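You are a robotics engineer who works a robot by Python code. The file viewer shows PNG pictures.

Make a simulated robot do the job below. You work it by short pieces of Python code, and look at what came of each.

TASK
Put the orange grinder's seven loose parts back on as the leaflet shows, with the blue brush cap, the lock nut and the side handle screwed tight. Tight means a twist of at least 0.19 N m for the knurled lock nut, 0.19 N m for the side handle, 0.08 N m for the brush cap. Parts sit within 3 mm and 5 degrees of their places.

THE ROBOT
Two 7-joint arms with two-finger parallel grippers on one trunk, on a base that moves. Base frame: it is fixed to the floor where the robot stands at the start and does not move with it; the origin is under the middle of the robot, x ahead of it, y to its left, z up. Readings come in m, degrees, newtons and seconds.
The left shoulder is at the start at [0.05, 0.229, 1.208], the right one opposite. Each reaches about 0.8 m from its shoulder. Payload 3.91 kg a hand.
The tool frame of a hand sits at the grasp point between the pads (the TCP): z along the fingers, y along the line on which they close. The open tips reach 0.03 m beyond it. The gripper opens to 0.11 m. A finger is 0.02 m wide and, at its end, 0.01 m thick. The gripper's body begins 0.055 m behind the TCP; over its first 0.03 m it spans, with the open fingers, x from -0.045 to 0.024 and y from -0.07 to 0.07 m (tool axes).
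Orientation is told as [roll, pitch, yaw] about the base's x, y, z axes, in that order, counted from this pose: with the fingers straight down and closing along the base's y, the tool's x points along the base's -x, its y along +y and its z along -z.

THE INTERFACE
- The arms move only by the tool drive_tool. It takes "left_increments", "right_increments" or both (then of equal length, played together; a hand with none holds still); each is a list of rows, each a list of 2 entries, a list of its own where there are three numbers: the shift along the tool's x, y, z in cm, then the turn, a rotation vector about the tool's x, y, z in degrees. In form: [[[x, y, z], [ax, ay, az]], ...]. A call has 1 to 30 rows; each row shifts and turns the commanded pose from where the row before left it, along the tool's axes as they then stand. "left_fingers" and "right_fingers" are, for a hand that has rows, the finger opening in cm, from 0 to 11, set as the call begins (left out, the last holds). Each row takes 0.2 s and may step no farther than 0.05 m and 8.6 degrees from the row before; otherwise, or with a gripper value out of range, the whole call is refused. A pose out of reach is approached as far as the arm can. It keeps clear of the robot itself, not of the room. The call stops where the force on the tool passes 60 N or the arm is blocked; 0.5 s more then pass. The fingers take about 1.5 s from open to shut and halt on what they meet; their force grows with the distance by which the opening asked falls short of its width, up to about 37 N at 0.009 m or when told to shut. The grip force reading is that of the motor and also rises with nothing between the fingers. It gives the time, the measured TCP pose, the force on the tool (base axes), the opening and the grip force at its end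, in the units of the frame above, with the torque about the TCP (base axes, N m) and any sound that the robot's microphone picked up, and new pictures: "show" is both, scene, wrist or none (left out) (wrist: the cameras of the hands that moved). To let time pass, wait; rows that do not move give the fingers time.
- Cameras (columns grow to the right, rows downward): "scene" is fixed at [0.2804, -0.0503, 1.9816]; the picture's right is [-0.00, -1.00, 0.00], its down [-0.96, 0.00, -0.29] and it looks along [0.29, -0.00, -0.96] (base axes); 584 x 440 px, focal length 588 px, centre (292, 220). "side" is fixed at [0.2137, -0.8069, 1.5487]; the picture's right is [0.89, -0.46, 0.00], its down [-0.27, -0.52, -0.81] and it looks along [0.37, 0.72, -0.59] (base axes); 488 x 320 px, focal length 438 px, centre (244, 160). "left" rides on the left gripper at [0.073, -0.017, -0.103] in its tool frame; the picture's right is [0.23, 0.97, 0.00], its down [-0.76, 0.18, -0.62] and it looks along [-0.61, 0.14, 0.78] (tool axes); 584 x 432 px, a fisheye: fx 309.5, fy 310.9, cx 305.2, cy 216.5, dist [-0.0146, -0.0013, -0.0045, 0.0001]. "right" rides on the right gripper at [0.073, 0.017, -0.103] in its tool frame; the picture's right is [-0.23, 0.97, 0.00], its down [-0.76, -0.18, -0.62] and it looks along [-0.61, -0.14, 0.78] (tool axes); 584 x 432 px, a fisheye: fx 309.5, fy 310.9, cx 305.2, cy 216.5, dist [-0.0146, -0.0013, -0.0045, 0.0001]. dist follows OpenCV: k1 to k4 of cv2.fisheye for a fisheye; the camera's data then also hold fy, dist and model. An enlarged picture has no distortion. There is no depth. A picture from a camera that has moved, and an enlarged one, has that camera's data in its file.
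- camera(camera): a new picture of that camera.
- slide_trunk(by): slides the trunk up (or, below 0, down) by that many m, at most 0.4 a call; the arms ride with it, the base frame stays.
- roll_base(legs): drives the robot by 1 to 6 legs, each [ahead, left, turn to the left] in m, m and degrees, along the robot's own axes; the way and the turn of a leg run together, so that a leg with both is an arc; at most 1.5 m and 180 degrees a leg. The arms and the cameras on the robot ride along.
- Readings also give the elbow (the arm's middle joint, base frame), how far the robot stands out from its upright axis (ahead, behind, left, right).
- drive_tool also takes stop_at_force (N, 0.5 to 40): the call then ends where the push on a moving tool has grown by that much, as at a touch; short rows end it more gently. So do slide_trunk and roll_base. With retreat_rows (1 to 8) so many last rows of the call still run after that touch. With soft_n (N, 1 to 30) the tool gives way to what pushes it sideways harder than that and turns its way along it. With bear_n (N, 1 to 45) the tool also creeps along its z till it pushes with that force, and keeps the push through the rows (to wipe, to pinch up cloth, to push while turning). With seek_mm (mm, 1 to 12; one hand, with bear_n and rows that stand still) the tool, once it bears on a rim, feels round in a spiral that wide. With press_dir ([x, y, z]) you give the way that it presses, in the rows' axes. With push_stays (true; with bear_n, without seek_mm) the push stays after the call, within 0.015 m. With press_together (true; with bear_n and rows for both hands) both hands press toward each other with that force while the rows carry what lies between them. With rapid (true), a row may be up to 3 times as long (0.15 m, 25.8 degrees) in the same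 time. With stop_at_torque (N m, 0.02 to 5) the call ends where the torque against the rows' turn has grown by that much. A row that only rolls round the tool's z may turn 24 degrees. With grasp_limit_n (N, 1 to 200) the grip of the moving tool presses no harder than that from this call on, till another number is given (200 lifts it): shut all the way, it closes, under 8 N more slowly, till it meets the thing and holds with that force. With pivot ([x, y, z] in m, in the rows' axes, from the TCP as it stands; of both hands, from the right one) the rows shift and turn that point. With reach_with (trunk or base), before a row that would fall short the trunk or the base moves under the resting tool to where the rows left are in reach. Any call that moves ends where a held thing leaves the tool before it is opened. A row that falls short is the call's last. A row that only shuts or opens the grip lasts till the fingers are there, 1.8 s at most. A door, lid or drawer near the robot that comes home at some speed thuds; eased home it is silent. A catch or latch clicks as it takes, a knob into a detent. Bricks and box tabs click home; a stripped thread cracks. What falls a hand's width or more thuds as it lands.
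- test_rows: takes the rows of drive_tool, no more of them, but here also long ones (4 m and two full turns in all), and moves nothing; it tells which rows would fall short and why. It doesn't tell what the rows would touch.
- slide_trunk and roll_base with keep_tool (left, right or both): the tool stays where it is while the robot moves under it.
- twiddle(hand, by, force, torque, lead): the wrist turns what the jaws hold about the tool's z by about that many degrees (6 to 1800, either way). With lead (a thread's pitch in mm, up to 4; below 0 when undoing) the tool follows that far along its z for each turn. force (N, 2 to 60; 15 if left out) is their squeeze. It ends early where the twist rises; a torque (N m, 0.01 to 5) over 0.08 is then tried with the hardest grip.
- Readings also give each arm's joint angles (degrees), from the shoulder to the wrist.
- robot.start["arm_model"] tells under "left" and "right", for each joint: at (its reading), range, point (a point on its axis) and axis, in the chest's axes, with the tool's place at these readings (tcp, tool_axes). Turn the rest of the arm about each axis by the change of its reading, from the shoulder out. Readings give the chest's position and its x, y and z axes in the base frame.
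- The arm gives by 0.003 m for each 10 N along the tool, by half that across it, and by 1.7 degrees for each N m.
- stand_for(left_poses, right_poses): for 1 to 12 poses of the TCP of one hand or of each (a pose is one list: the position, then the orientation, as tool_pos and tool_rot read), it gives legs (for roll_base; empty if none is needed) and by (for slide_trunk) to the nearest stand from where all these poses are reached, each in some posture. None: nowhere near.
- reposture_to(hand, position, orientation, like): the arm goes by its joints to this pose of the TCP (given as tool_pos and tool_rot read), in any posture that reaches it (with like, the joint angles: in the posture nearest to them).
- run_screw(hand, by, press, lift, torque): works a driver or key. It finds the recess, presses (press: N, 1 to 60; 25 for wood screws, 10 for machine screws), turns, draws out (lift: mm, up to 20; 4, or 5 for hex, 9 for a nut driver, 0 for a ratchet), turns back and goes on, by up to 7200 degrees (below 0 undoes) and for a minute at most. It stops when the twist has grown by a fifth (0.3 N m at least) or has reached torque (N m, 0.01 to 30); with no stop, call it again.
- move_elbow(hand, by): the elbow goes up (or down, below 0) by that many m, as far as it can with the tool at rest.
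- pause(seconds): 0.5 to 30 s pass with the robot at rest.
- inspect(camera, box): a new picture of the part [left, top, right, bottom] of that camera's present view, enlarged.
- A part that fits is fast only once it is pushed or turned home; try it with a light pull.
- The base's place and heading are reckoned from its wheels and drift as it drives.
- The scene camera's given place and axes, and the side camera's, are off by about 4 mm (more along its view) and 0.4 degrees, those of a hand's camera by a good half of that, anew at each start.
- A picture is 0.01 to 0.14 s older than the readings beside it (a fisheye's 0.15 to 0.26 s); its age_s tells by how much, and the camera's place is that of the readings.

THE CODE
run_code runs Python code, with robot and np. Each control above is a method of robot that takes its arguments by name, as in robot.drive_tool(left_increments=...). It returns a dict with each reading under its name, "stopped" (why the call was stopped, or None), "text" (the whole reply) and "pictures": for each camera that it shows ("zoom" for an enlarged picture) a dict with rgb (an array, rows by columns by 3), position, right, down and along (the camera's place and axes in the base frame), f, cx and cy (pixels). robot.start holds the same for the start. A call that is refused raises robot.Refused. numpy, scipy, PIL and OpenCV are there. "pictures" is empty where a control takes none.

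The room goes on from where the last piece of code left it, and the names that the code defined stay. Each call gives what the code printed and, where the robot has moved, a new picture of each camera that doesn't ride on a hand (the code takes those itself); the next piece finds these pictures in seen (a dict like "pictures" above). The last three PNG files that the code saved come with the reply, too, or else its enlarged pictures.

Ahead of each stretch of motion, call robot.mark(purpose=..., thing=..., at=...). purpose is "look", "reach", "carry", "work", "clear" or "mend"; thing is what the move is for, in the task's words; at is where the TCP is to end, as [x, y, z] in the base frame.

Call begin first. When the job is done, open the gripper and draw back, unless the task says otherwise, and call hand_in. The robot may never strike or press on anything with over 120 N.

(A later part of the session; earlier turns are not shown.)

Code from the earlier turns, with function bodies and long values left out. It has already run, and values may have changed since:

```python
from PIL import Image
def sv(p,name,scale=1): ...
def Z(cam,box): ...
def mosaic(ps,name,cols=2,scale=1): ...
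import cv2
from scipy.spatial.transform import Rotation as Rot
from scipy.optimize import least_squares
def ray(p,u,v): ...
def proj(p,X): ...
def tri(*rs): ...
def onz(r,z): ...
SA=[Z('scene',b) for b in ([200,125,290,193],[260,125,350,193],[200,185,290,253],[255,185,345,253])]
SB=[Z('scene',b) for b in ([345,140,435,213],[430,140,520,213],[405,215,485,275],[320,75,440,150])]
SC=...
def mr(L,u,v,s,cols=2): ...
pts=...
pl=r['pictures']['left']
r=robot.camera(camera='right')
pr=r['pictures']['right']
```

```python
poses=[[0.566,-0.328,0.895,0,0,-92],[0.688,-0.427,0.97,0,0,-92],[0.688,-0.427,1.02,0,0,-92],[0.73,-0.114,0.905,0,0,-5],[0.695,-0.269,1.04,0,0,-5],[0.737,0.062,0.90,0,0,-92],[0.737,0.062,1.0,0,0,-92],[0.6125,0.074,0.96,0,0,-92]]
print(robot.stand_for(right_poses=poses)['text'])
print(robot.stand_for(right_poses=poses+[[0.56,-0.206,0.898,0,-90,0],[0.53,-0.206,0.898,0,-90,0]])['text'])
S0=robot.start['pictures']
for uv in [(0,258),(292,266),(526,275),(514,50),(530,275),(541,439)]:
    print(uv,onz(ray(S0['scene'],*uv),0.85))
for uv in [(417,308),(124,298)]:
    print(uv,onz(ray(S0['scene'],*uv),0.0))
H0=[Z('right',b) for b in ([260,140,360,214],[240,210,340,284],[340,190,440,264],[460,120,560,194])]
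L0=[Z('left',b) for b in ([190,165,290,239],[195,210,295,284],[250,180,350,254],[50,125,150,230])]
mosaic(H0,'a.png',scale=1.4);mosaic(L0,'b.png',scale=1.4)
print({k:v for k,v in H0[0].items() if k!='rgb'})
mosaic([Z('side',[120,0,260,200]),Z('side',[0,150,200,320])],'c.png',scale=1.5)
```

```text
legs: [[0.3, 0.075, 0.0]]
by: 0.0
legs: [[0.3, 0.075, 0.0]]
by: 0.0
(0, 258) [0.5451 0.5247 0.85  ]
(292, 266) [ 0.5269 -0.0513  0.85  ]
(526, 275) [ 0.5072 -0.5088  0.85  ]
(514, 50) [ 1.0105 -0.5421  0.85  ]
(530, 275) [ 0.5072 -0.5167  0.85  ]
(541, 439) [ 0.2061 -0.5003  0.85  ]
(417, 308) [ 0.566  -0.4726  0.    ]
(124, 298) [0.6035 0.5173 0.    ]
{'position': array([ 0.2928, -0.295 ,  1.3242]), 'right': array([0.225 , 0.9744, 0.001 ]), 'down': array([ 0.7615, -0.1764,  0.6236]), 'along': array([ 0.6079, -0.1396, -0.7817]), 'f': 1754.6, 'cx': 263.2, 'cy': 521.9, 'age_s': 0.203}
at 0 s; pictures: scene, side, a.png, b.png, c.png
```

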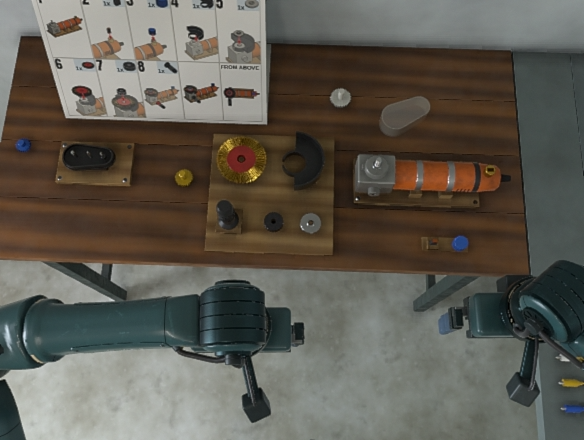

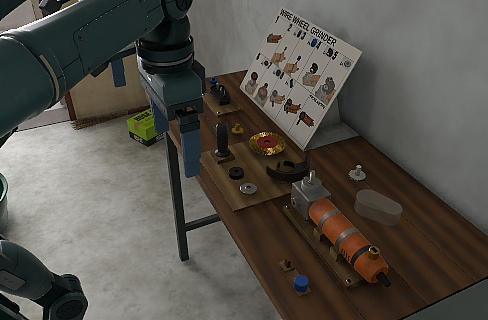

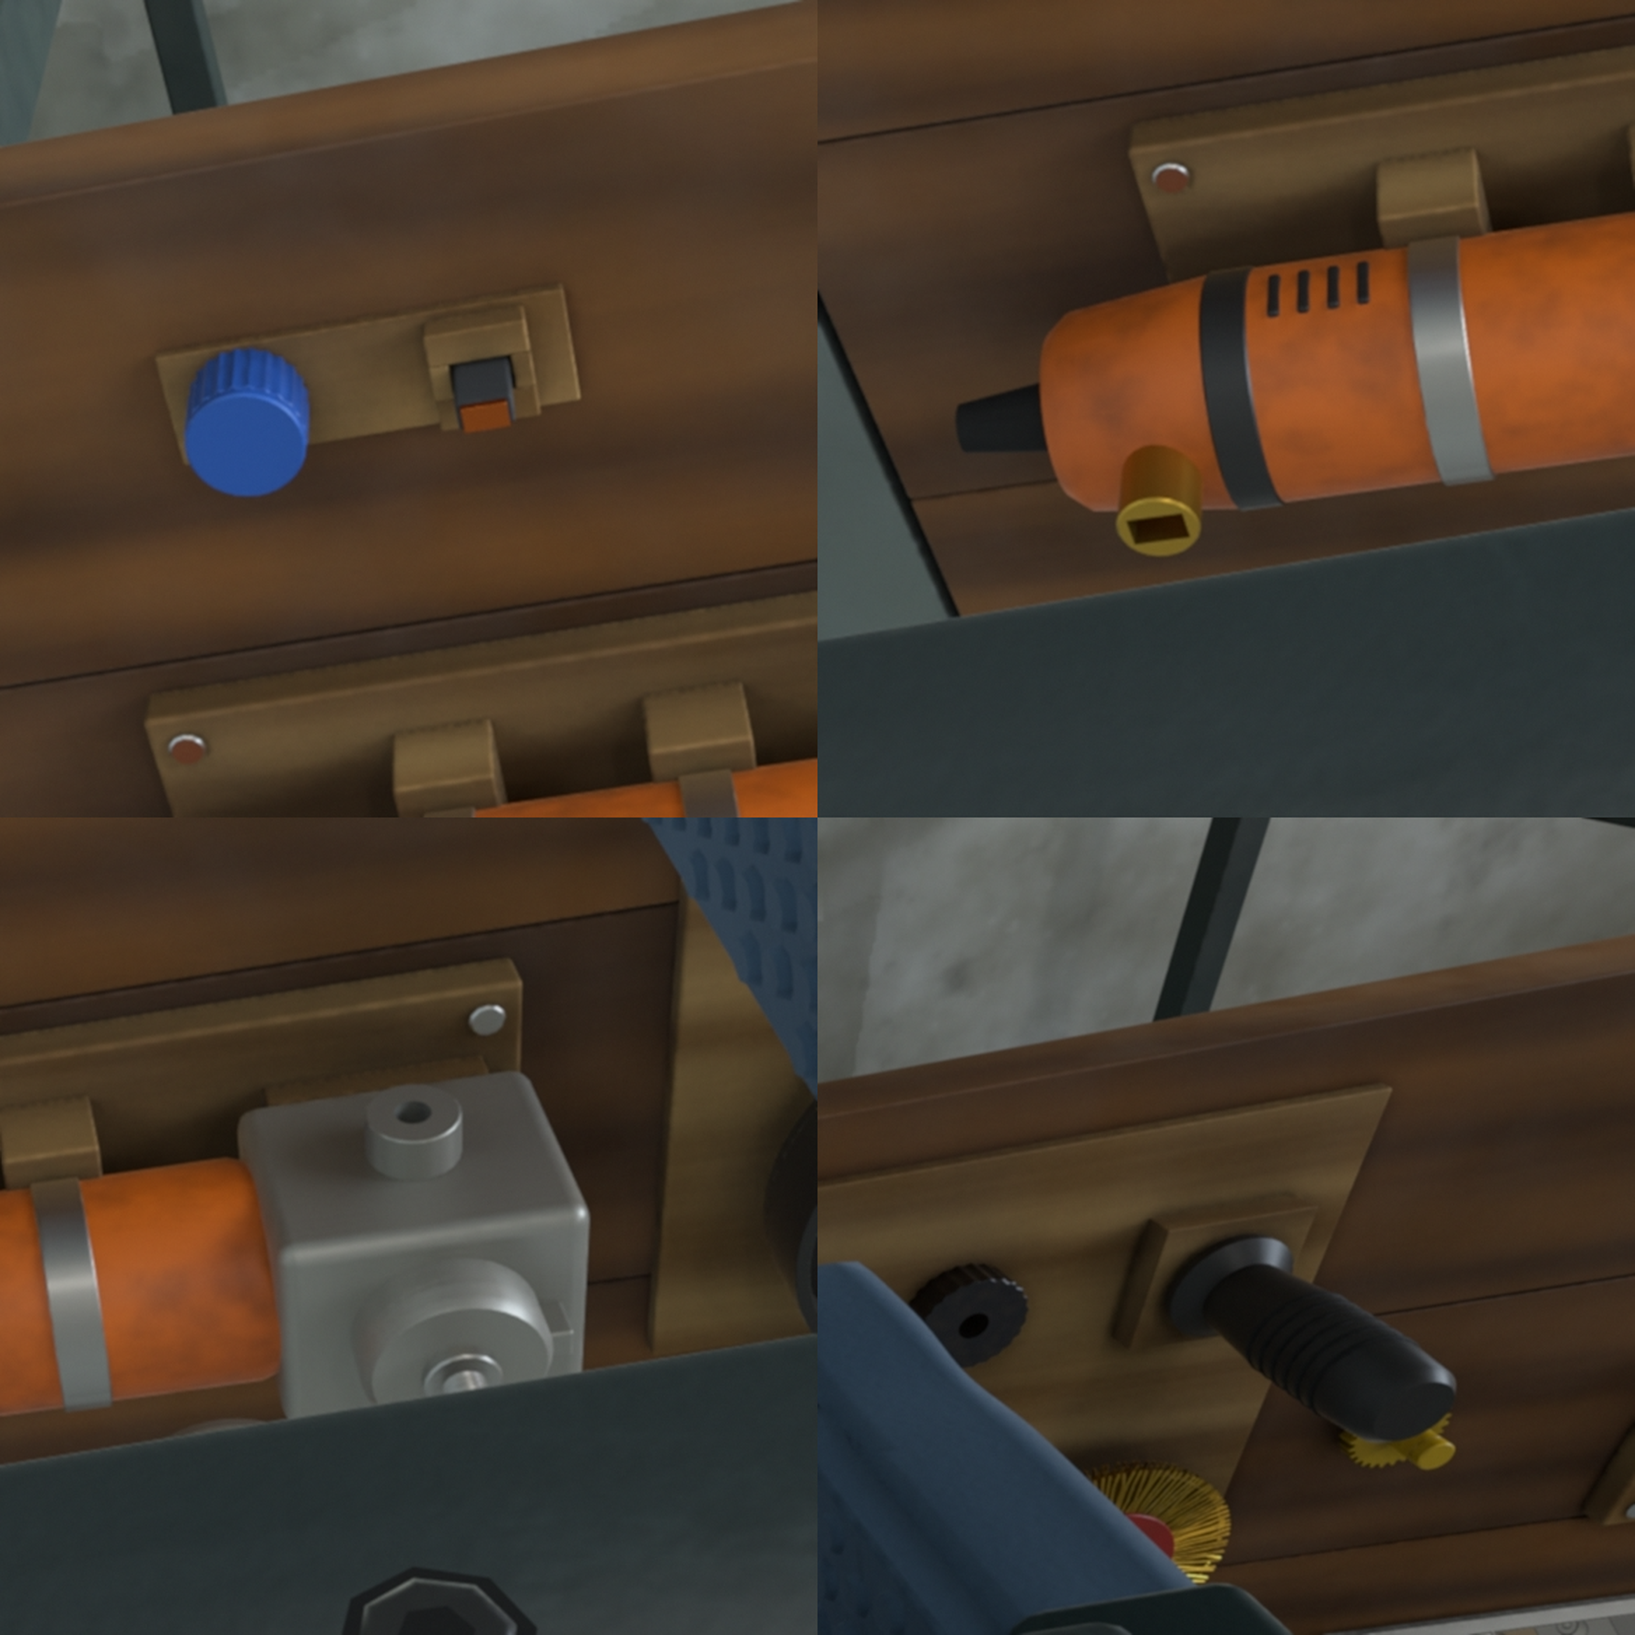

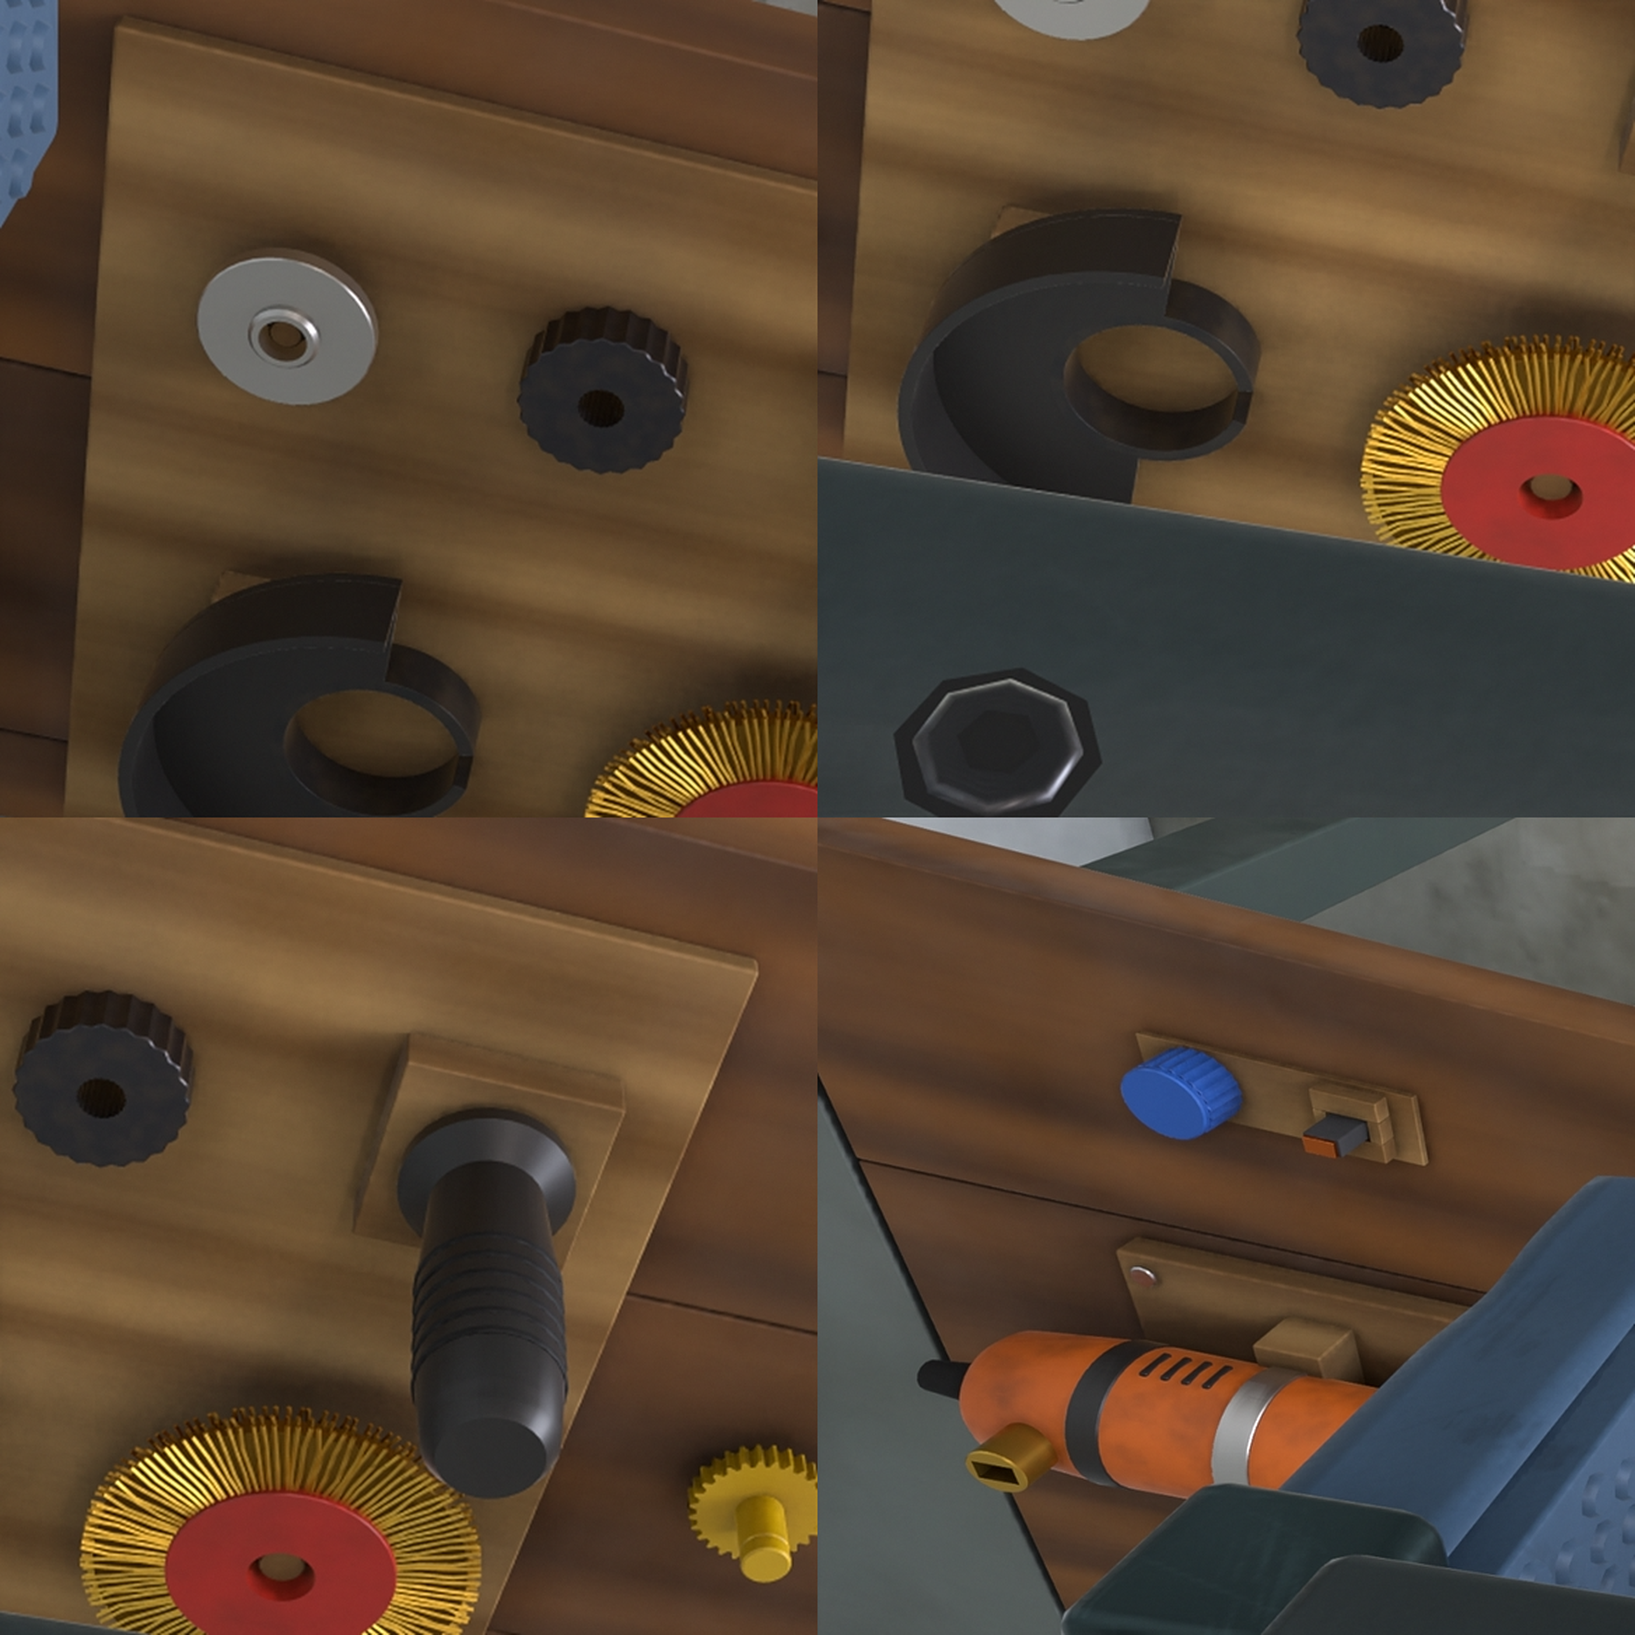

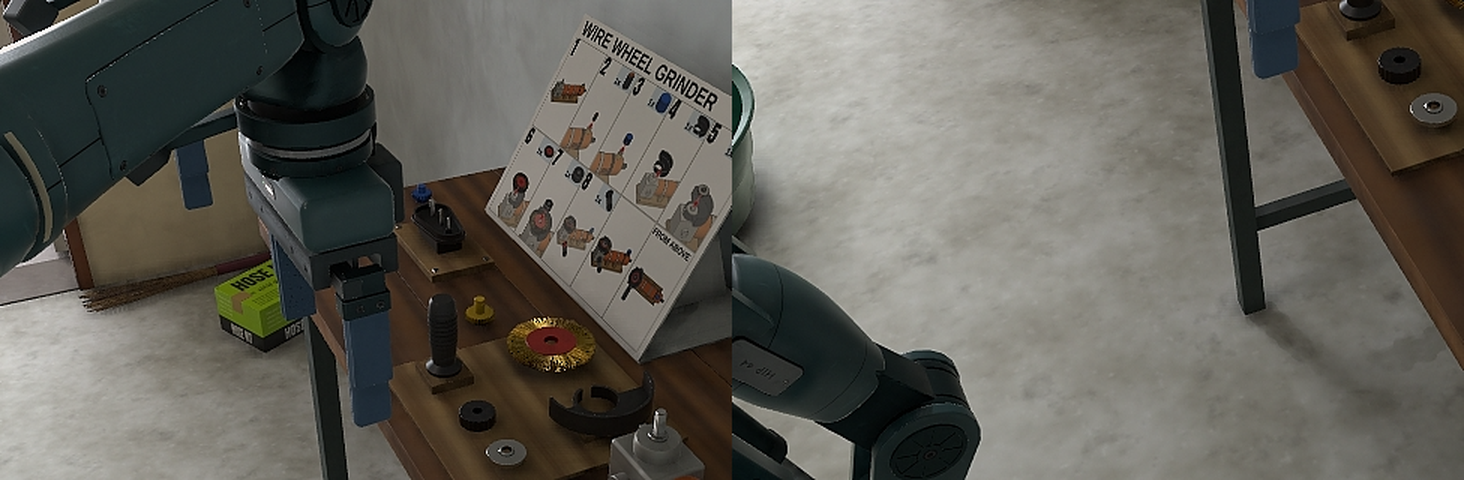

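```python
def mp(L,u,v,s,cols=2):
    h,w=L[0]['rgb'].shape[:2]
    u=(u+.5)/s-.5;v=(v+.5)/s-.5
    c=int(u//w);r=int(v//h)
    p=L[r*cols+c]
    return {k:x for k,x in p.items() if k!='rgb'},u-c*w,v-r*h
OBS=[] # (name, cam, viewid, p,u,v)
def add(cam,view,L,s,d,cols=2):
    for k,(u,v) in d.items(): OBS.append((k,cam,view)+mp(L,u,v,s,cols))
for k,(a,b) in pts.items():
    add('scene','s',a[0],1.4,{k:a[1:]})
    if k not in('boardNL','trayFL'): add('side','d',SC,1.5,{k:b})
add('right','r0',H0,1.4,{'brush':(484,415),'cap':(246,444),'bolt2':(1171,180),'holder':(1159,528),'bolt1':(487,1021),'sidehole':(414,1112),'nut':(973,1324),'handle_top':(1422,1407),'boardNL':(1391,1090),'trayNR':(157,357),'trayFL':(580,399),'hblockNR':(1167,1232)})
add('left','l0',L0,1.4,{'flange':(285,341),'nut':(601,408),'wheel':(1551,497),'handle_top':(490,1457),'boardNL':(757,969),'guard_nearBot':(1181,215),'guard_nearTop':(1170,275),'brush':(1320,1146),'cap':(1165,1103),'holder':(997,1470),'bolt2':(1142,1277),'trayFL':(1427,1165),'hblockNR':(409,1062)})
def corr(p,e):
    # e: 3 translation (cam axes) + 3 rotation (cam axes)
    R=np.stack([p['right'],p['down'],p['along']],1)
    R2=R@Rot.from_rotvec(e[3:]).as_matrix()
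    q=dict(p);q['position']=np.array(p['position'])+R@e[:3];q['right'],q['down'],q['along']=R2.T
    return q
def BA0(OBS):
    names=sorted({o[0] for o in OBS if sum(x[0]==o[0] for x in OBS)>1})
    cams=['scene','side','left','right']
    X0=np.array([tri(*[ray(*o[3:]) for o in OBS if o[0]==n])[0] for n in names])
    sig={'scene':[.004,.004,.007]+[.007]*3,'side':[.004,.004,.007]+[.007]*3,'left':[.002]*3+[.004]*3,'right':[.002]*3+[.004]*3}
    ob=[o for o in OBS if o[0] in names]
    def f(x):
        E=x[:24].reshape(4,6);X=x[24:].reshape(-1,3);res=[]
        for n,c,vw,p,u,v in ob:
            res+=list(proj(corr(p,E[cams.index(c)]),X[names.index(n)])[0]-[u,v])
        for i,c in enumerate(cams): res+=list(E[i]/sig[c])
        return np.array(res)
    s=least_squares(f,np.r_[np.zeros(24),X0.ravel()],x_scale=1e-3)
    E=s.x[:24].reshape(4,6);X=s.x[24:].reshape(-1,3)
    r=s.fun[:2*len(ob)].reshape(-1,2)
    for o,e in zip(ob,r):
        if np.hypot(*e)>1.2: print('res',o[:3],e)
    print('rms',r.std())
    return dict(zip(cams,E)),dict(zip(names,X))
E,P=BA0(OBS)
for k in E: print(k,E[k][:3]*1000,np.degrees(E[k][3:]))
for k in P: print(k,P[k])
```

```text
res ('handle_top', 'scene', 's') [0.0508 1.8166]
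res ('handle_top', 'side', 'd') [-0.2676 -1.426 ]
res ('guard_nearTop', 'scene', 's') [-1.4374  0.0856]
res ('hblockNR', 'scene', 's') [-1.6538 -0.1378]
res ('nut', 'right', 'r0') [1.3562 0.8344]
res ('handle_top', 'right', 'r0') [-2.4753  2.1893]
res ('boardNL', 'right', 'r0') [-0.0945 -2.1971]
res ('handle_top', 'left', 'l0') [1.5045 0.3943]
res ('guard_nearTop', 'left', 'l0') [-1.405  -0.3109]
res ('hblockNR', 'left', 'l0') [-1.9706 -0.6659]
rms 0.6811450197616328
scene [-0.994   5.4555  2.6162] [0.0258 0.0986 0.0242]
side [ 1.8762  1.1214 -7.5465] [ 0.0351  0.0758 -0.119 ]
left [-0.3071 -1.4808 -0.0957] [ 0.0373 -0.0454 -0.004 ]
right [1.6071 2.3311 0.1882] [0.2441 0.0233 0.1873]
boardFR [ 0.7936 -0.1417  0.8551]
boardNL [0.5527 0.1188 0.8539]
bolt1 [ 0.6574 -0.1863  0.8623]
bolt2 [ 0.6488 -0.4201  0.8617]
brush [ 0.5654 -0.3301  0.8741]
cap [ 0.5633 -0.3822  0.8697]
flange [ 0.6051 -0.0889  0.8704]
gap_far_in [ 0.7381 -0.037   0.8699]
gap_near_in [ 0.7269 -0.0361  0.8696]
guard_farTop [ 0.7908 -0.0614  0.891 ]
guard_nearBot [ 0.6726 -0.0568  0.8676]
guard_nearTop [ 0.6732 -0.0563  0.8891]
handle_top [0.6104 0.0718 0.9602]
hblockNR [0.5855 0.0474 0.8663]
holder [ 0.6878 -0.4297  0.9381]
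nut [ 0.6083 -0.0163  0.8689]
sidehole [ 0.6539 -0.2121  0.896 ]
spbase [ 0.6959 -0.214   0.9449]
spindle [ 0.696  -0.2136  0.9716]
trayFL [ 0.5802 -0.3102  0.8503]
trayNR [ 0.549  -0.3997  0.8495]
wheel [0.7359 0.0488 0.8817]
at 0 s; pictures: none, as the robot has not moved
```

```python
def cr(cam,L,u,v,s,cols=2):
    p,a,b=mp(L,u,v,s,cols);return ray(corr(p,E[cam]),a,b)
def sc(L,u,v,z): return onz(cr('scene',L,u,v,1.4),z)
def dist(L,a,b,z): return 1000*np.linalg.norm(sc(L,*a,z)-sc(L,*b,z))
def zat(r,xy):
    o,d=r;t=(np.array(xy[:2])-o[:2])@d[:2]/(d[:2]@d[:2]);return o[2]+t*d[2]
print('brush',dist(SB,(278,881),(336,882),.874),dist(SB,(307,865),(307,898),.874))
print('hole',dist(SB,(1330,250),(1389,252),.938),dist(SB,(1359,234),(1359,268),.938),'holder',dist(SB,(1316,252),(1401,254),.938))
print('cap',dist(SB,(508,896),(646,896),.869))
print('wheel',dist(SA,(150,312),(602,312),.878),'hub',dist(SA,(245,307),(505,307),.8817),'bore',dist(SA,(336,305),(413,305),.8817))
print('nut',dist(SA,(579,945),(756,945),.869),dist(SA,(643,944),(691,944),.869))
print('flange',dist(SA,(1229,960),(1414,960),.867),dist(SA,(1286,958),(1358,958),.869),dist(SA,(1298,954),(1346,954),.87))
print('ring in',dist(SA,(1036,340),(1236,340),.87),'out R',dist(SA,(1020,340),(1136,340),.87),'gap',dist(SA,(1037,314),(1033,362),.87))
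print('ring c',sc(SA,1136,339,.87),'wall mid',sc(SA,1388,310,.89),sc(SA,1404,310,.89))
print('collar',dist(SB,(201,217),(392,217),.943),sc(SB,297,218,.943),'key',dist(SB,(185,206),(184,233),.94),sc(SB,174,219,.94),'spindle',dist(SB,(292,182),(335,190),.965),'shoulder',dist(SB,(262,210),(342,210),.945))
print('handle',dist(SA,(149,825),(300,825),.945),dist(SA,(163,802),(272,802),.96),'flange',dist(SA,(167,930),(354,930),.872))
print('boss',dist(SB,(225,440),(321,440),.896),dist(SB,(254,459),(291,459),.896))
# heights from side cam: near-side rims
def near(c,r):
    d=np.array([0.2137,-0.8069])-np.array(c[:2]);return np.array(c[:2])+r*d/np.linalg.norm(d)
sd=lambda u,v:cr('side',SC,u,v,1.5)
print('collar top',zat(sd(1070,711),near(P['spindle'],.0205)),'bot',zat(sd(1064,750),near(P['spindle'],.0205)))
print('nut bot',zat(sd(277,688),near(P['nut'],.019)),'top',zat(sd(277,645),near(P['nut'],.019)))
print('flange top',zat(sd(404,832),near(P['flange'],.02)),'bot',zat(sd(404,846),near(P['flange'],.02)))
print('wheel top',zat(sd(943,198),near(P['wheel'],.05)),'bot',zat(sd(943,217),near(P['wheel'],.05)))
print('cap bot',zat(sd(1102,1366),near(P['cap'],.013)))
print('handle flange bot',zat(sd(260,370),near(P['handle_top'],.02)))
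print('socket top',tri(cr('scene',SB,345,964,1.4),sd(951,1166)))
print('holder base',zat(sd(388,1201),near(P['holder'],.009)))
print('key top',tri(cr('scene',SB,173,232,1.4),sd(1008,622)))
for uv in [(0,258),(292,266),(526,275),(268,124),(66,118)]:
    print(uv,onz(ray(corr(S0['scene'],E['scene']),*uv),0.848))
print('leaflet top right',zat(ray(corr(S0['side'],E['side']),362,52),[0.98,-0.01]))

AM=robot.start['arm_model']
def fk(h,q):
    m=AM[h];R=np.eye(3);t=np.zeros(3);ps=[]
    for i in range(7):
        p=np.array(m['point'][i]);a=np.array(m['axis'][i]);a/=np.linalg.norm(a)
        ps.append(R@p+t)
        Ri=Rot.from_rotvec(a*np.radians(q[i]-m['at'][i])).as_matrix()
        t=R@(p-Ri@p)+t;R=R@Ri
    return R@np.array(m['tcp'])+t,R@np.array(m['tool_axes']).T,ps
R0=np.diag([-1.,1,-1])
def RR(r,p=None,y=None):
    if p is None: r,p,y=r
    return Rot.from_euler('xyz',[r,p,y],degrees=True).as_matrix()@R0
def rpy(R): return Rot.from_matrix(R@R0).as_euler('xyz',degrees=True)
def ik(h,pos,R,chest,q0):
    rg=np.array(AM[h]['range'])
    def f(q):
        p,Rq,_=fk(h,q)
        return np.r_[(p+chest-pos)*1000,Rot.from_matrix(Rq@R.T).as_rotvec()*300,(q-q0)*0.003]
    s=least_squares(f,np.clip(q0,rg[:,0]+1,rg[:,1]-1),bounds=(rg[:,0],rg[:,1]))
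    return s.x,np.linalg.norm(s.fun[:6])
for ch in ([0.24,0.075,1.208],[0.27,0.075,1.208],[0.3,0.075,1.208]):
    print(ch)
    for ps in poses:
        q,e=ik('right',np.array(ps[:3]),RR(ps[3:]),np.array(ch),np.array([30,90,60,70,-50,90,-60.]))
        print(ps,q.round(0),round(e,1))
```

```text
brush 11.01020630730841 6.494846918357532
hole 13.237513761328813 8.23787359053513 holder 19.082956572281052
cap 26.32912775398196
wheel 100.61603641763651 hub 57.69855459209279 bore 17.089642749774054
nut 38.46918773986061 10.432909771421292
flange 40.254321928855006 15.640107034577474 10.419690986901495
ring in 44.78442087402805 out R 25.97403418540107 gap 11.60195071765968
ring c [ 0.7321 -0.0592  0.87  ] wall mid [ 0.7305 -0.1146  0.89  ] [ 0.7305 -0.1181  0.89  ]
collar 42.835783921954096 [ 0.6945 -0.2131  0.943 ] key 6.537306541957362 [ 0.6955 -0.1859  0.94  ] spindle 9.564543100796275 shoulder 17.91492095821643
handle 30.76925855417368 21.916892711951903 flange 40.55716562222893
boss 22.19787683356636 8.54540280362034
collar top 0.9396443286981251 bot 0.925660256841903
nut bot 0.8555801253234473 top 0.8688885967283716
flange top 0.8666815795902346 bot 0.8624450754162799
wheel top 0.8801879826263049 bot 0.8730759463357366
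cap bot 0.8506237799433694
handle flange bot 0.8699440251941986
socket top (array([ 0.5532, -0.3404,  0.8568]), [np.float64(0.33), np.float64(0.33)])
holder base 0.9203610110711977
key top (array([ 0.6941, -0.1861,  0.9358]), [np.float64(0.0), np.float64(0.0)])
(0, 258) [0.541  0.5223 0.848 ]
(292, 266) [ 0.5225 -0.0522  0.848 ]
(526, 275) [ 0.5026 -0.5093  0.848 ]
(268, 124) [ 0.8286 -0.0029  0.848 ]
(66, 118) [0.8442 0.4248 0.848 ]
leaflet top right 1.1166174166765035
[0.24, 0.075, 1.208]
[0.566, -0.328, 0.895, 0, 0, -92] [ -10.   74.   -4.  118. -111.   85.  -60.] 0.0
[0.688, -0.427, 0.97, 0, 0, -92] [  35.   61.  -18.   83. -117.  105.  -86.] 0.0
[0.688, -0.427, 1.02, 0, 0, -92] [  42.   62.  -19.   83. -116.  112.  -85.] 0.0
[0.73, -0.114, 0.905, 0, 0, -5] [  48.   31.  -50.   91. -125.  103. -132.] 0.0
[0.695, -0.269, 1.04, 0, 0, -5] [ -50.  124.   40.  100.  -71.   72. -143.] 0.0
[0.737, 0.062, 0.9, 0, 0, -92] [-66. 147.  50. 110. -79.  47. -21.] 152.8
[0.737, 0.062, 1.0, 0, 0, -92] [-66. 147.  62. 106. -75.  60. -22.] 116.5
[0.6125, 0.074, 0.96, 0, 0, -92] [-66. 147.  59. 124. -83.  56.  -4.] 104.2
[0.27, 0.075, 1.208]
[0.566, -0.328, 0.895, 0, 0, -92] [ -30.   74.   13.  123. -112.   84.  -60.] 0.0
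[0.688, -0.427, 0.97, 0, 0, -92] [  26.   66.  -14.   90. -112.  103.  -83.] 0.0
[0.688, -0.427, 1.02, 0, 0, -92] [-37. 108.  24.  90. -76.  76. -80.] 0.0
[0.73, -0.114, 0.905, 0, 0, -5] [  45.   34.  -49.   99. -125.  105. -128.] 0.0
[0.695, -0.269, 1.04, 0, 0, -5] [ -45.  120.   36.  108.  -73.   73. -140.] 0.0
[0.737, 0.062, 0.9, 0, 0, -92] [-66. 147.  50. 113. -81.  47. -17.] 142.5
[0.737, 0.062, 1.0, 0, 0, -92] [-66. 147.  63. 110. -76.  61. -18.] 105.6
[0.6125, 0.074, 0.96, 0, 0, -92] [-66. 147.  60. 128. -84.  56.   0.] 100.6
[0.3, 0.075, 1.208]
[0.566, -0.328, 0.895, 0, 0, -92] [ -39.   65.   24.  128. -116.   89.  -63.] 0.0
[0.688, -0.427, 0.97, 0, 0, -92] [  13.   73.   -7.   96. -106.   98.  -80.] 0.0
[0.688, -0.427, 1.02, 0, 0, -92] [-26.  99.  19.  97. -82.  82. -78.] 0.0
[0.73, -0.114, 0.905, 0, 0, -5] [  42.   37.  -48.  106. -124.  106. -125.] 0.0
[0.695, -0.269, 1.04, 0, 0, -5] [ -39.  115.   33.  114.  -76.   74. -138.] 0.0
[0.737, 0.062, 0.9, 0, 0, -92] [-66. 147.  50. 117. -83.  47. -13.] 133.7
[0.737, 0.062, 1.0, 0, 0, -92] [-66. 147.  63. 114. -77.  62. -14.] 96.1
[0.6125, 0.074, 0.96, 0, 0, -92] [-66. 147.  60. 132. -86.  56.   5.] 98.9
at 0 s; pictures: none, as the robot has not moved
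```

```python
def ikm(h,pos,R,chest,q0):
    rg=np.array(AM[h]['range']);mid=rg.mean(1);hw=(rg[:,1]-rg[:,0])/2
    def f(q):
        p,Rq,_=fk(h,q)
        m=np.minimum(q-rg[:,0],rg[:,1]-q)
        return np.r_[(p+chest-pos)*1000,Rot.from_matrix(Rq@R.T).as_rotvec()*300,0.2*np.exp(-m/15)]
    s=least_squares(f,np.clip(q0,rg[:,0]+1,rg[:,1]-1),bounds=(rg[:,0],rg[:,1]),max_nfev=60)
    q=s.x
    return q,np.linalg.norm(s.fun[:6]),np.minimum(q-rg[:,0],rg[:,1]-q).min()
import time;t=time.time()
for ch in ([0.24,0.12,1.208],[0.28,0.10,1.208],[0.28,0.10,1.28]):
    print(ch)
    for ps in poses+[[0.695,-0.205,1.02,0,0,-92]]:
        out=[]
        for q0 in ([90,30,-70,80,-90,100,-60.],[-20,110,30,100,-70,80,-80]):
            q,e,m=ikm('right',np.array(ps[:3]),RR(ps[3:]),np.array(ch),np.array(q0))
            out+=[q.round(0),round(e,1),round(m)]
        print(ps,*out)
print(time.time()-t)
```

```text
[0.24, 0.12, 1.208]
[0.566, -0.328, 0.895, 0, 0, -92] [ 48.  91. -72. 112. -99.  67. -65.] 0.0 32 [ -27.   82.    9.  112. -104.   76.  -66.] 0.0 32
[0.688, -0.427, 0.97, 0, 0, -92] [ 75.  74. -79.  74. -93.  85. -89.] 0.0 30 [-49. 122.  11.  74. -53.  59. -97.] 0.0 17
[0.688, -0.427, 1.02, 0, 0, -92] [ 87.  75. -86.  75. -91.  91. -89.] 0.0 24 [-42. 119.  15.  75. -59.  68. -95.] 0.0 24
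[0.73, -0.114, 0.905, 0, 0, -5] [  74.   45.  -87.   92. -102.   81. -128.] 0.0 34 [ -66.  147.   33.   96.  -68.   46. -131.] 17.6 0
[0.695, -0.269, 1.04, 0, 0, -5] [  93.   69.  -90.   97.  -89.   93. -147.] 0.0 22 [ -48.  120.   38.   97.  -72.   74. -150.] 0.0 18
[0.737, 0.062, 0.9, 0, 0, -92] [  73.   19.  -87.   80. -105.   85.  -27.] 0.0 30 [-66. 147.  47. 108. -78.  47. -24.] 122.3 0
[0.737, 0.062, 1.0, 0, 0, -92] [ 87.  20. -90.  84. -92.  89. -24.] 0.0 26 [-66. 147.  60. 104. -74.  62. -25.] 84.1 0
[0.6125, 0.074, 0.96, 0, 0, -92] [ 83.  25. -94. 112. -98.  86.  -1.] 0.0 29 [-66. 147.  57. 123. -83.  57.  -6.] 68.9 0
[0.695, -0.205, 1.02, 0, 0, -92] [ 84.  63. -82. 102. -92.  93. -49.] 0.0 22 [-48. 130.  33. 102. -67.  64. -55.] 0.0 17
[0.28, 0.1, 1.208]
[0.566, -0.328, 0.895, 0, 0, -92] [  45.   96.  -74.  122. -102.   63.  -59.] 0.0 22 [ -38.   69.   24.  122. -112.   85.  -66.] 0.0 22
[0.688, -0.427, 0.97, 0, 0, -92] [ 71.  82. -77.  88. -92.  84. -83.] 0.0 31 [-37. 111.  11.  88. -70.  63. -86.] 0.0 29
[0.688, -0.427, 1.02, 0, 0, -92] [ 83.  83. -82.  88. -91.  91. -83.] 0.0 24 [-31. 107.  17.  88. -75.  75. -85.] 0.0 35
[0.73, -0.114, 0.905, 0, 0, -5] [  70.   48.  -85.  102. -105.   83. -121.] 0.0 32 [ -66.  147.   35.  103.  -75.   46. -121.] 7.5 0
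[0.695, -0.269, 1.04, 0, 0, -5] [  95.   74.  -92.  108.  -88.   92. -141.] 0.0 23 [ -42.  115.   35.  108.  -75.   75. -143.] 0.0 24
[0.737, 0.062, 0.9, 0, 0, -92] [  76.   19.  -93.   89. -103.   83.  -17.] 0.0 32 [-66. 147.  48. 113. -82.  47. -17.] 121.7 0
[0.737, 0.062, 1.0, 0, 0, -92] [ 89.  20. -92.  93. -91.  88. -16.] 0.0 27 [-66. 147.  62. 110. -76.  62. -18.] 83.3 0
[0.6125, 0.074, 0.96, 0, 0, -92] [  80.   22.  -91.  117. -101.   90.    7.] 0.0 25 [-66. 147.  59. 129. -85.  57.   1.] 79.9 0
[0.695, -0.205, 1.02, 0, 0, -92] [ 81.  66. -79. 112. -92.  94. -42.] 0.0 21 [-44. 127.  31. 112. -71.  64. -47.] 0.0 20
[0.28, 0.1, 1.28]
[0.566, -0.328, 0.895, 0, 0, -92] [  38.   89.  -78.  114. -110.   55.  -57.] 0.0 30 [ -21.   86.  -15.  114. -111.   59.  -58.] 0.0 30
[0.688, -0.427, 0.97, 0, 0, -92] [ 64.  79. -81.  84. -93.  73. -83.] 0.0 42 [-52. 120.   5.  84. -57.  46. -92.] 0.0 14
[0.688, -0.427, 1.02, 0, 0, -92] [ 71.  82. -81.  87. -92.  80. -83.] 0.0 35 [-41. 114.   8.  87. -66.  58. -88.] 0.0 25
[0.73, -0.114, 0.905, 0, 0, -5] [  65.   45.  -90.   95. -110.   75. -122.] 0.0 40 [ -66.  147.   26.  106.  -79.   34. -119.] 56.2 0
[0.695, -0.269, 1.04, 0, 0, -5] [  78.   73.  -85.  107.  -95.   85. -141.] 0.0 30 [ -48.  120.   25.  107.  -77.   60. -143.] 0.0 18
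[0.737, 0.062, 0.9, 0, 0, -92] [  65.   17.  -90.   82. -113.   79.  -21.] 0.0 36 [-66. 147.  40. 115. -86.  38. -16.] 160.5 0
[0.737, 0.062, 1.0, 0, 0, -92] [  73.   19.  -84.   90. -106.   91.  -18.] 0.0 24 [-66. 147.  52. 113. -80.  51. -18.] 109.0 0
[0.6125, 0.074, 0.96, 0, 0, -92] [  71.   22.  -95.  113. -112.   86.    5.] 0.0 29 [-66. 147.  47. 130. -93.  46.   2.] 112.3 0
[0.695, -0.205, 1.02, 0, 0, -92] [ 73.  66. -83. 111. -99.  85. -43.] 0.0 30 [-53. 132.  26. 111. -76.  51. -44.] 0.0 13
4.700720310211182
at 0 s; pictures: none, as the robot has not moved
```

```python
F0=[Z('right',b) for b in ([150,160,230,240],[400,110,480,190])]
mosaic(F0,'a.png',scale=1.4)
G0=[Z('side',[145,135,215,185]),Z('side',[130,70,230,190])]
mosaic(G0,'b.png',scale=1.6)
G1=[Z('scene',[420,285,500,345])]
mosaic(G1,'c.png',cols=1,scale=1.4)
st=robot.start
Rt=RR(st['right_tool_rot']);print(Rt.T@(pr['position']-st['right_tool_pos']),Rt.T@pr['right'],Rt.T@pr['down'],Rt.T@pr['along'])
Rt=RR(st['left_tool_rot']);print(Rt.T@(pl['position']-st['left_tool_pos']),Rt.T@pl['right'],Rt.T@pl['down'],Rt.T@pl['along'])
```

```text
[ 0.0742  0.0163 -0.1025] [-0.2267  0.974   0.0007] [-0.7612 -0.1766 -0.6239] [-0.6077 -0.142   0.7815]
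[ 0.0727 -0.0156 -0.1028] [0.2274 0.9738 0.0004] [-0.7621  0.1783 -0.6224] [-0.6062  0.1413  0.7827]
at 0 s; pictures: a.png, b.png, c.png
```

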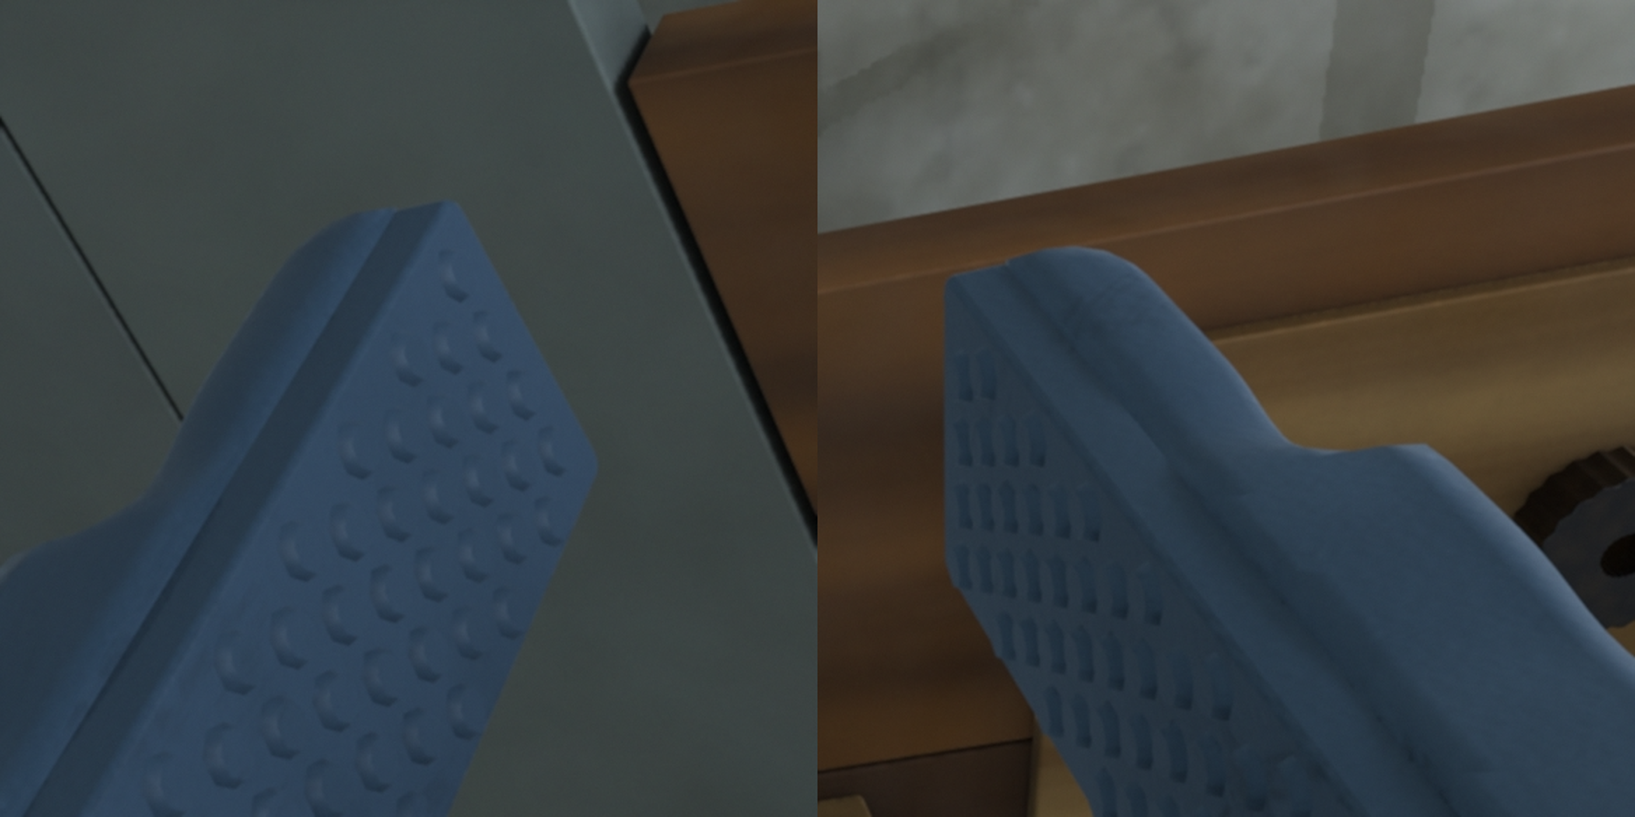

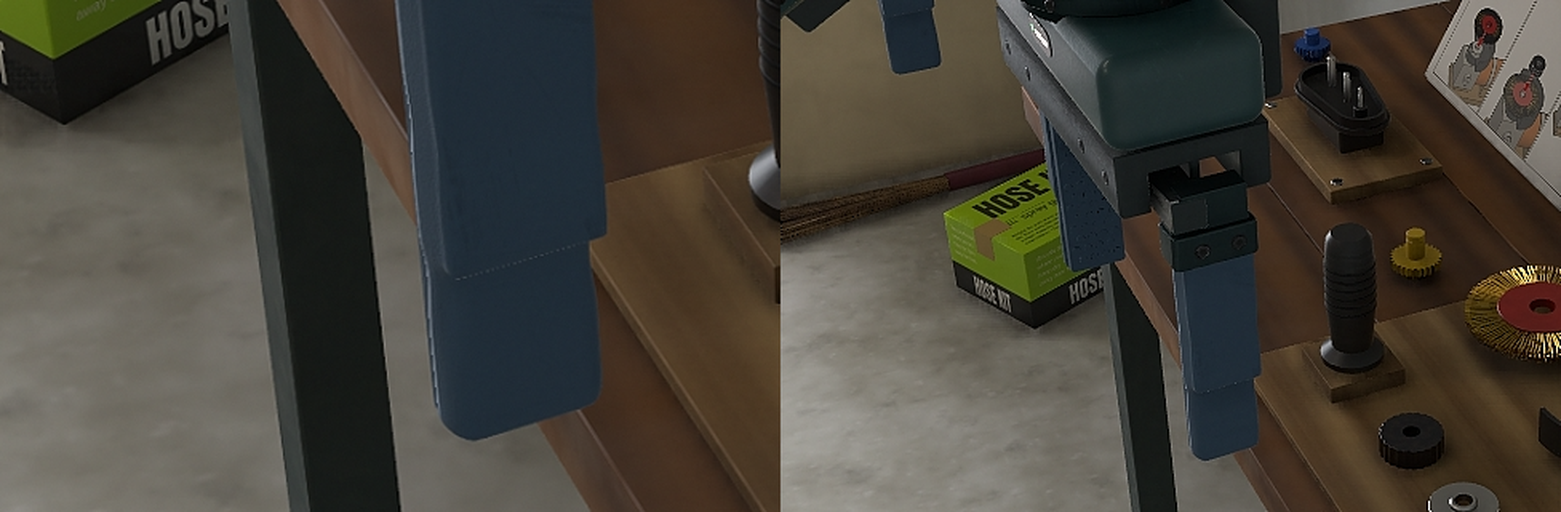

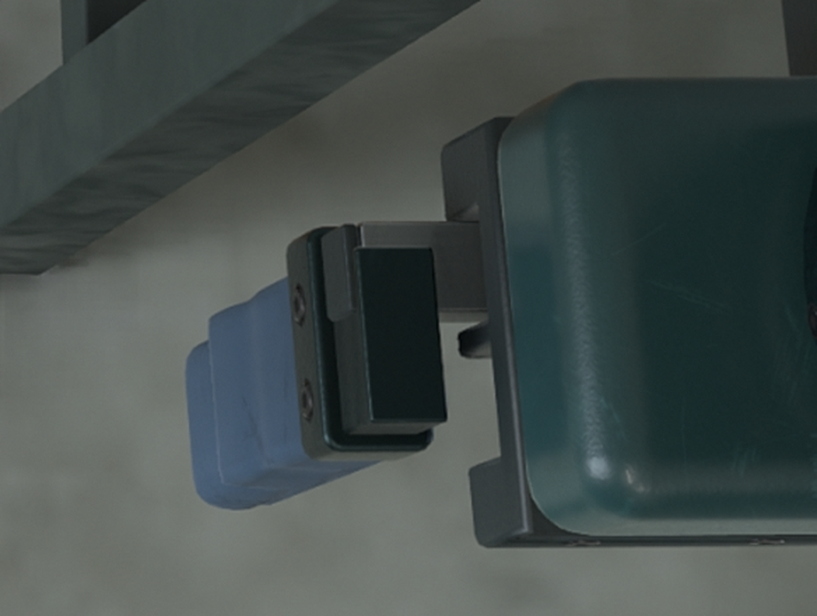

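```python
LOG=[]
def show(r,h='right'):
    LOG.append({k:v for k,v in r.items() if k!='pictures'})
    print('t',r.get('time_s'),'stopped:',r['stopped'])
    for k in ('tool_pos','tool_rot','wrist_force','wrist_torque','gripper_width','grip_force','joint angles','elbow'):
        print('  ',k,r.get(h+'_'+k),end='')
    print('  chest',r.get('chest position'))
    known=('time_s','left_','right_','trunk travel','robot x','stands out','chest ')
    ex=[l for l in r['text'].split('\n') if not l.startswith(known)]
    if ex: print('  >>',ex)
robot.mark(purpose='reach',thing='carbon brush',at=[0.5654,-0.3301,0.96])
r=robot.roll_base(legs=[[0.26,0.11,0]]);print(r['text'])
ch=np.array(r['chest position'])
q,e,m=ikm('right',np.array([0.5654,-0.3301,0.96]),RR(0,0,-92.3),ch,np.array([50,90,-70,110,-99,70,-65.]));print(q,e,m)
r=robot.reposture_to(hand='right',position=[0.5654,-0.3301,0.96],orientation=[0,0,-92.3],like=[float(x) for x in q]);show(r)
p=robot.camera(camera='right')['pictures']['right'];sv(p,'a.png',2)
Rt=RR(r['right_tool_rot']);print(Rt.T@(p['position']-r['right_tool_pos']),Rt.T@p['right'],Rt.T@p['down'],Rt.T@p['along'])
```

```text
time_s: 2.3
left_tool_pos: [0.619, 0.1188, 1.214]
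left_tool_rot: [0.0, 0.0, 0.4]
left_wrist_force: [0.2, -0.1, 0.0]
left_wrist_torque: [-0.01, 0.01, 0.01]
left_gripper_width: 0.1097
left_grip_force: 0.0
left_joint angles: [114.1, 16.1, -80.0, 99.5, -63.9, 101.6, -91.7]
left_elbow: [0.5884, 0.4085, 1.3341]
right_tool_pos: [0.6345, -0.1951, 1.222]
right_tool_rot: [0.1, 0.1, 0.5]
right_wrist_force: [0.6, -0.1, -0.6]
right_wrist_torque: [-0.03, -0.02, -0.03]
right_gripper_width: 0.1101
right_grip_force: 0.1
right_joint angles: [-18.1, 123.5, 39.8, 109.4, -54.0, 94.5, -142.3]
right_elbow: [0.3903, -0.3698, 1.3761]
trunk travel left (down, up): [-0.428, 0.075]
robot x, y, heading: [0.2625, 0.1121, 0.4]
stands out: [0.415, 0.295, 0.352, 0.554]
chest position: [0.2662, 0.1107, 1.2082]
chest axes: [[1.0, 0.0057, -0.0005], [-0.0057, 1.0, -0.0002], [0.0005, 0.0002, 1.0]]
[ 46.0283 100.2549 -62.6773 121.7085 -92.4229  72.5234 -64.0485] 6.499169666279508e-05 22.291517330877582
t 5.6 stopped: None
   tool_pos [0.5658, -0.3298, 0.9598]   tool_rot [0.2, -0.1, -92.3]   wrist_force [0.1, -0.2, 0.2]   wrist_torque [0.03, 0.0, -0.02]   gripper_width 0.1101   grip_force 0.1   joint angles [44.2, 101.1, -61.5, 121.8, -92.2, 71.5, -64.1]   elbow [0.2967, -0.4257, 1.2466]  chest [0.2663, 0.1107, 1.2082]
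[ 0.073   0.0183 -0.1027] [-0.2281  0.9736 -0.0006] [-0.7614 -0.1787 -0.6233] [-0.607  -0.1417  0.7821]
at 6 s; pictures: scene, side, a.png
```

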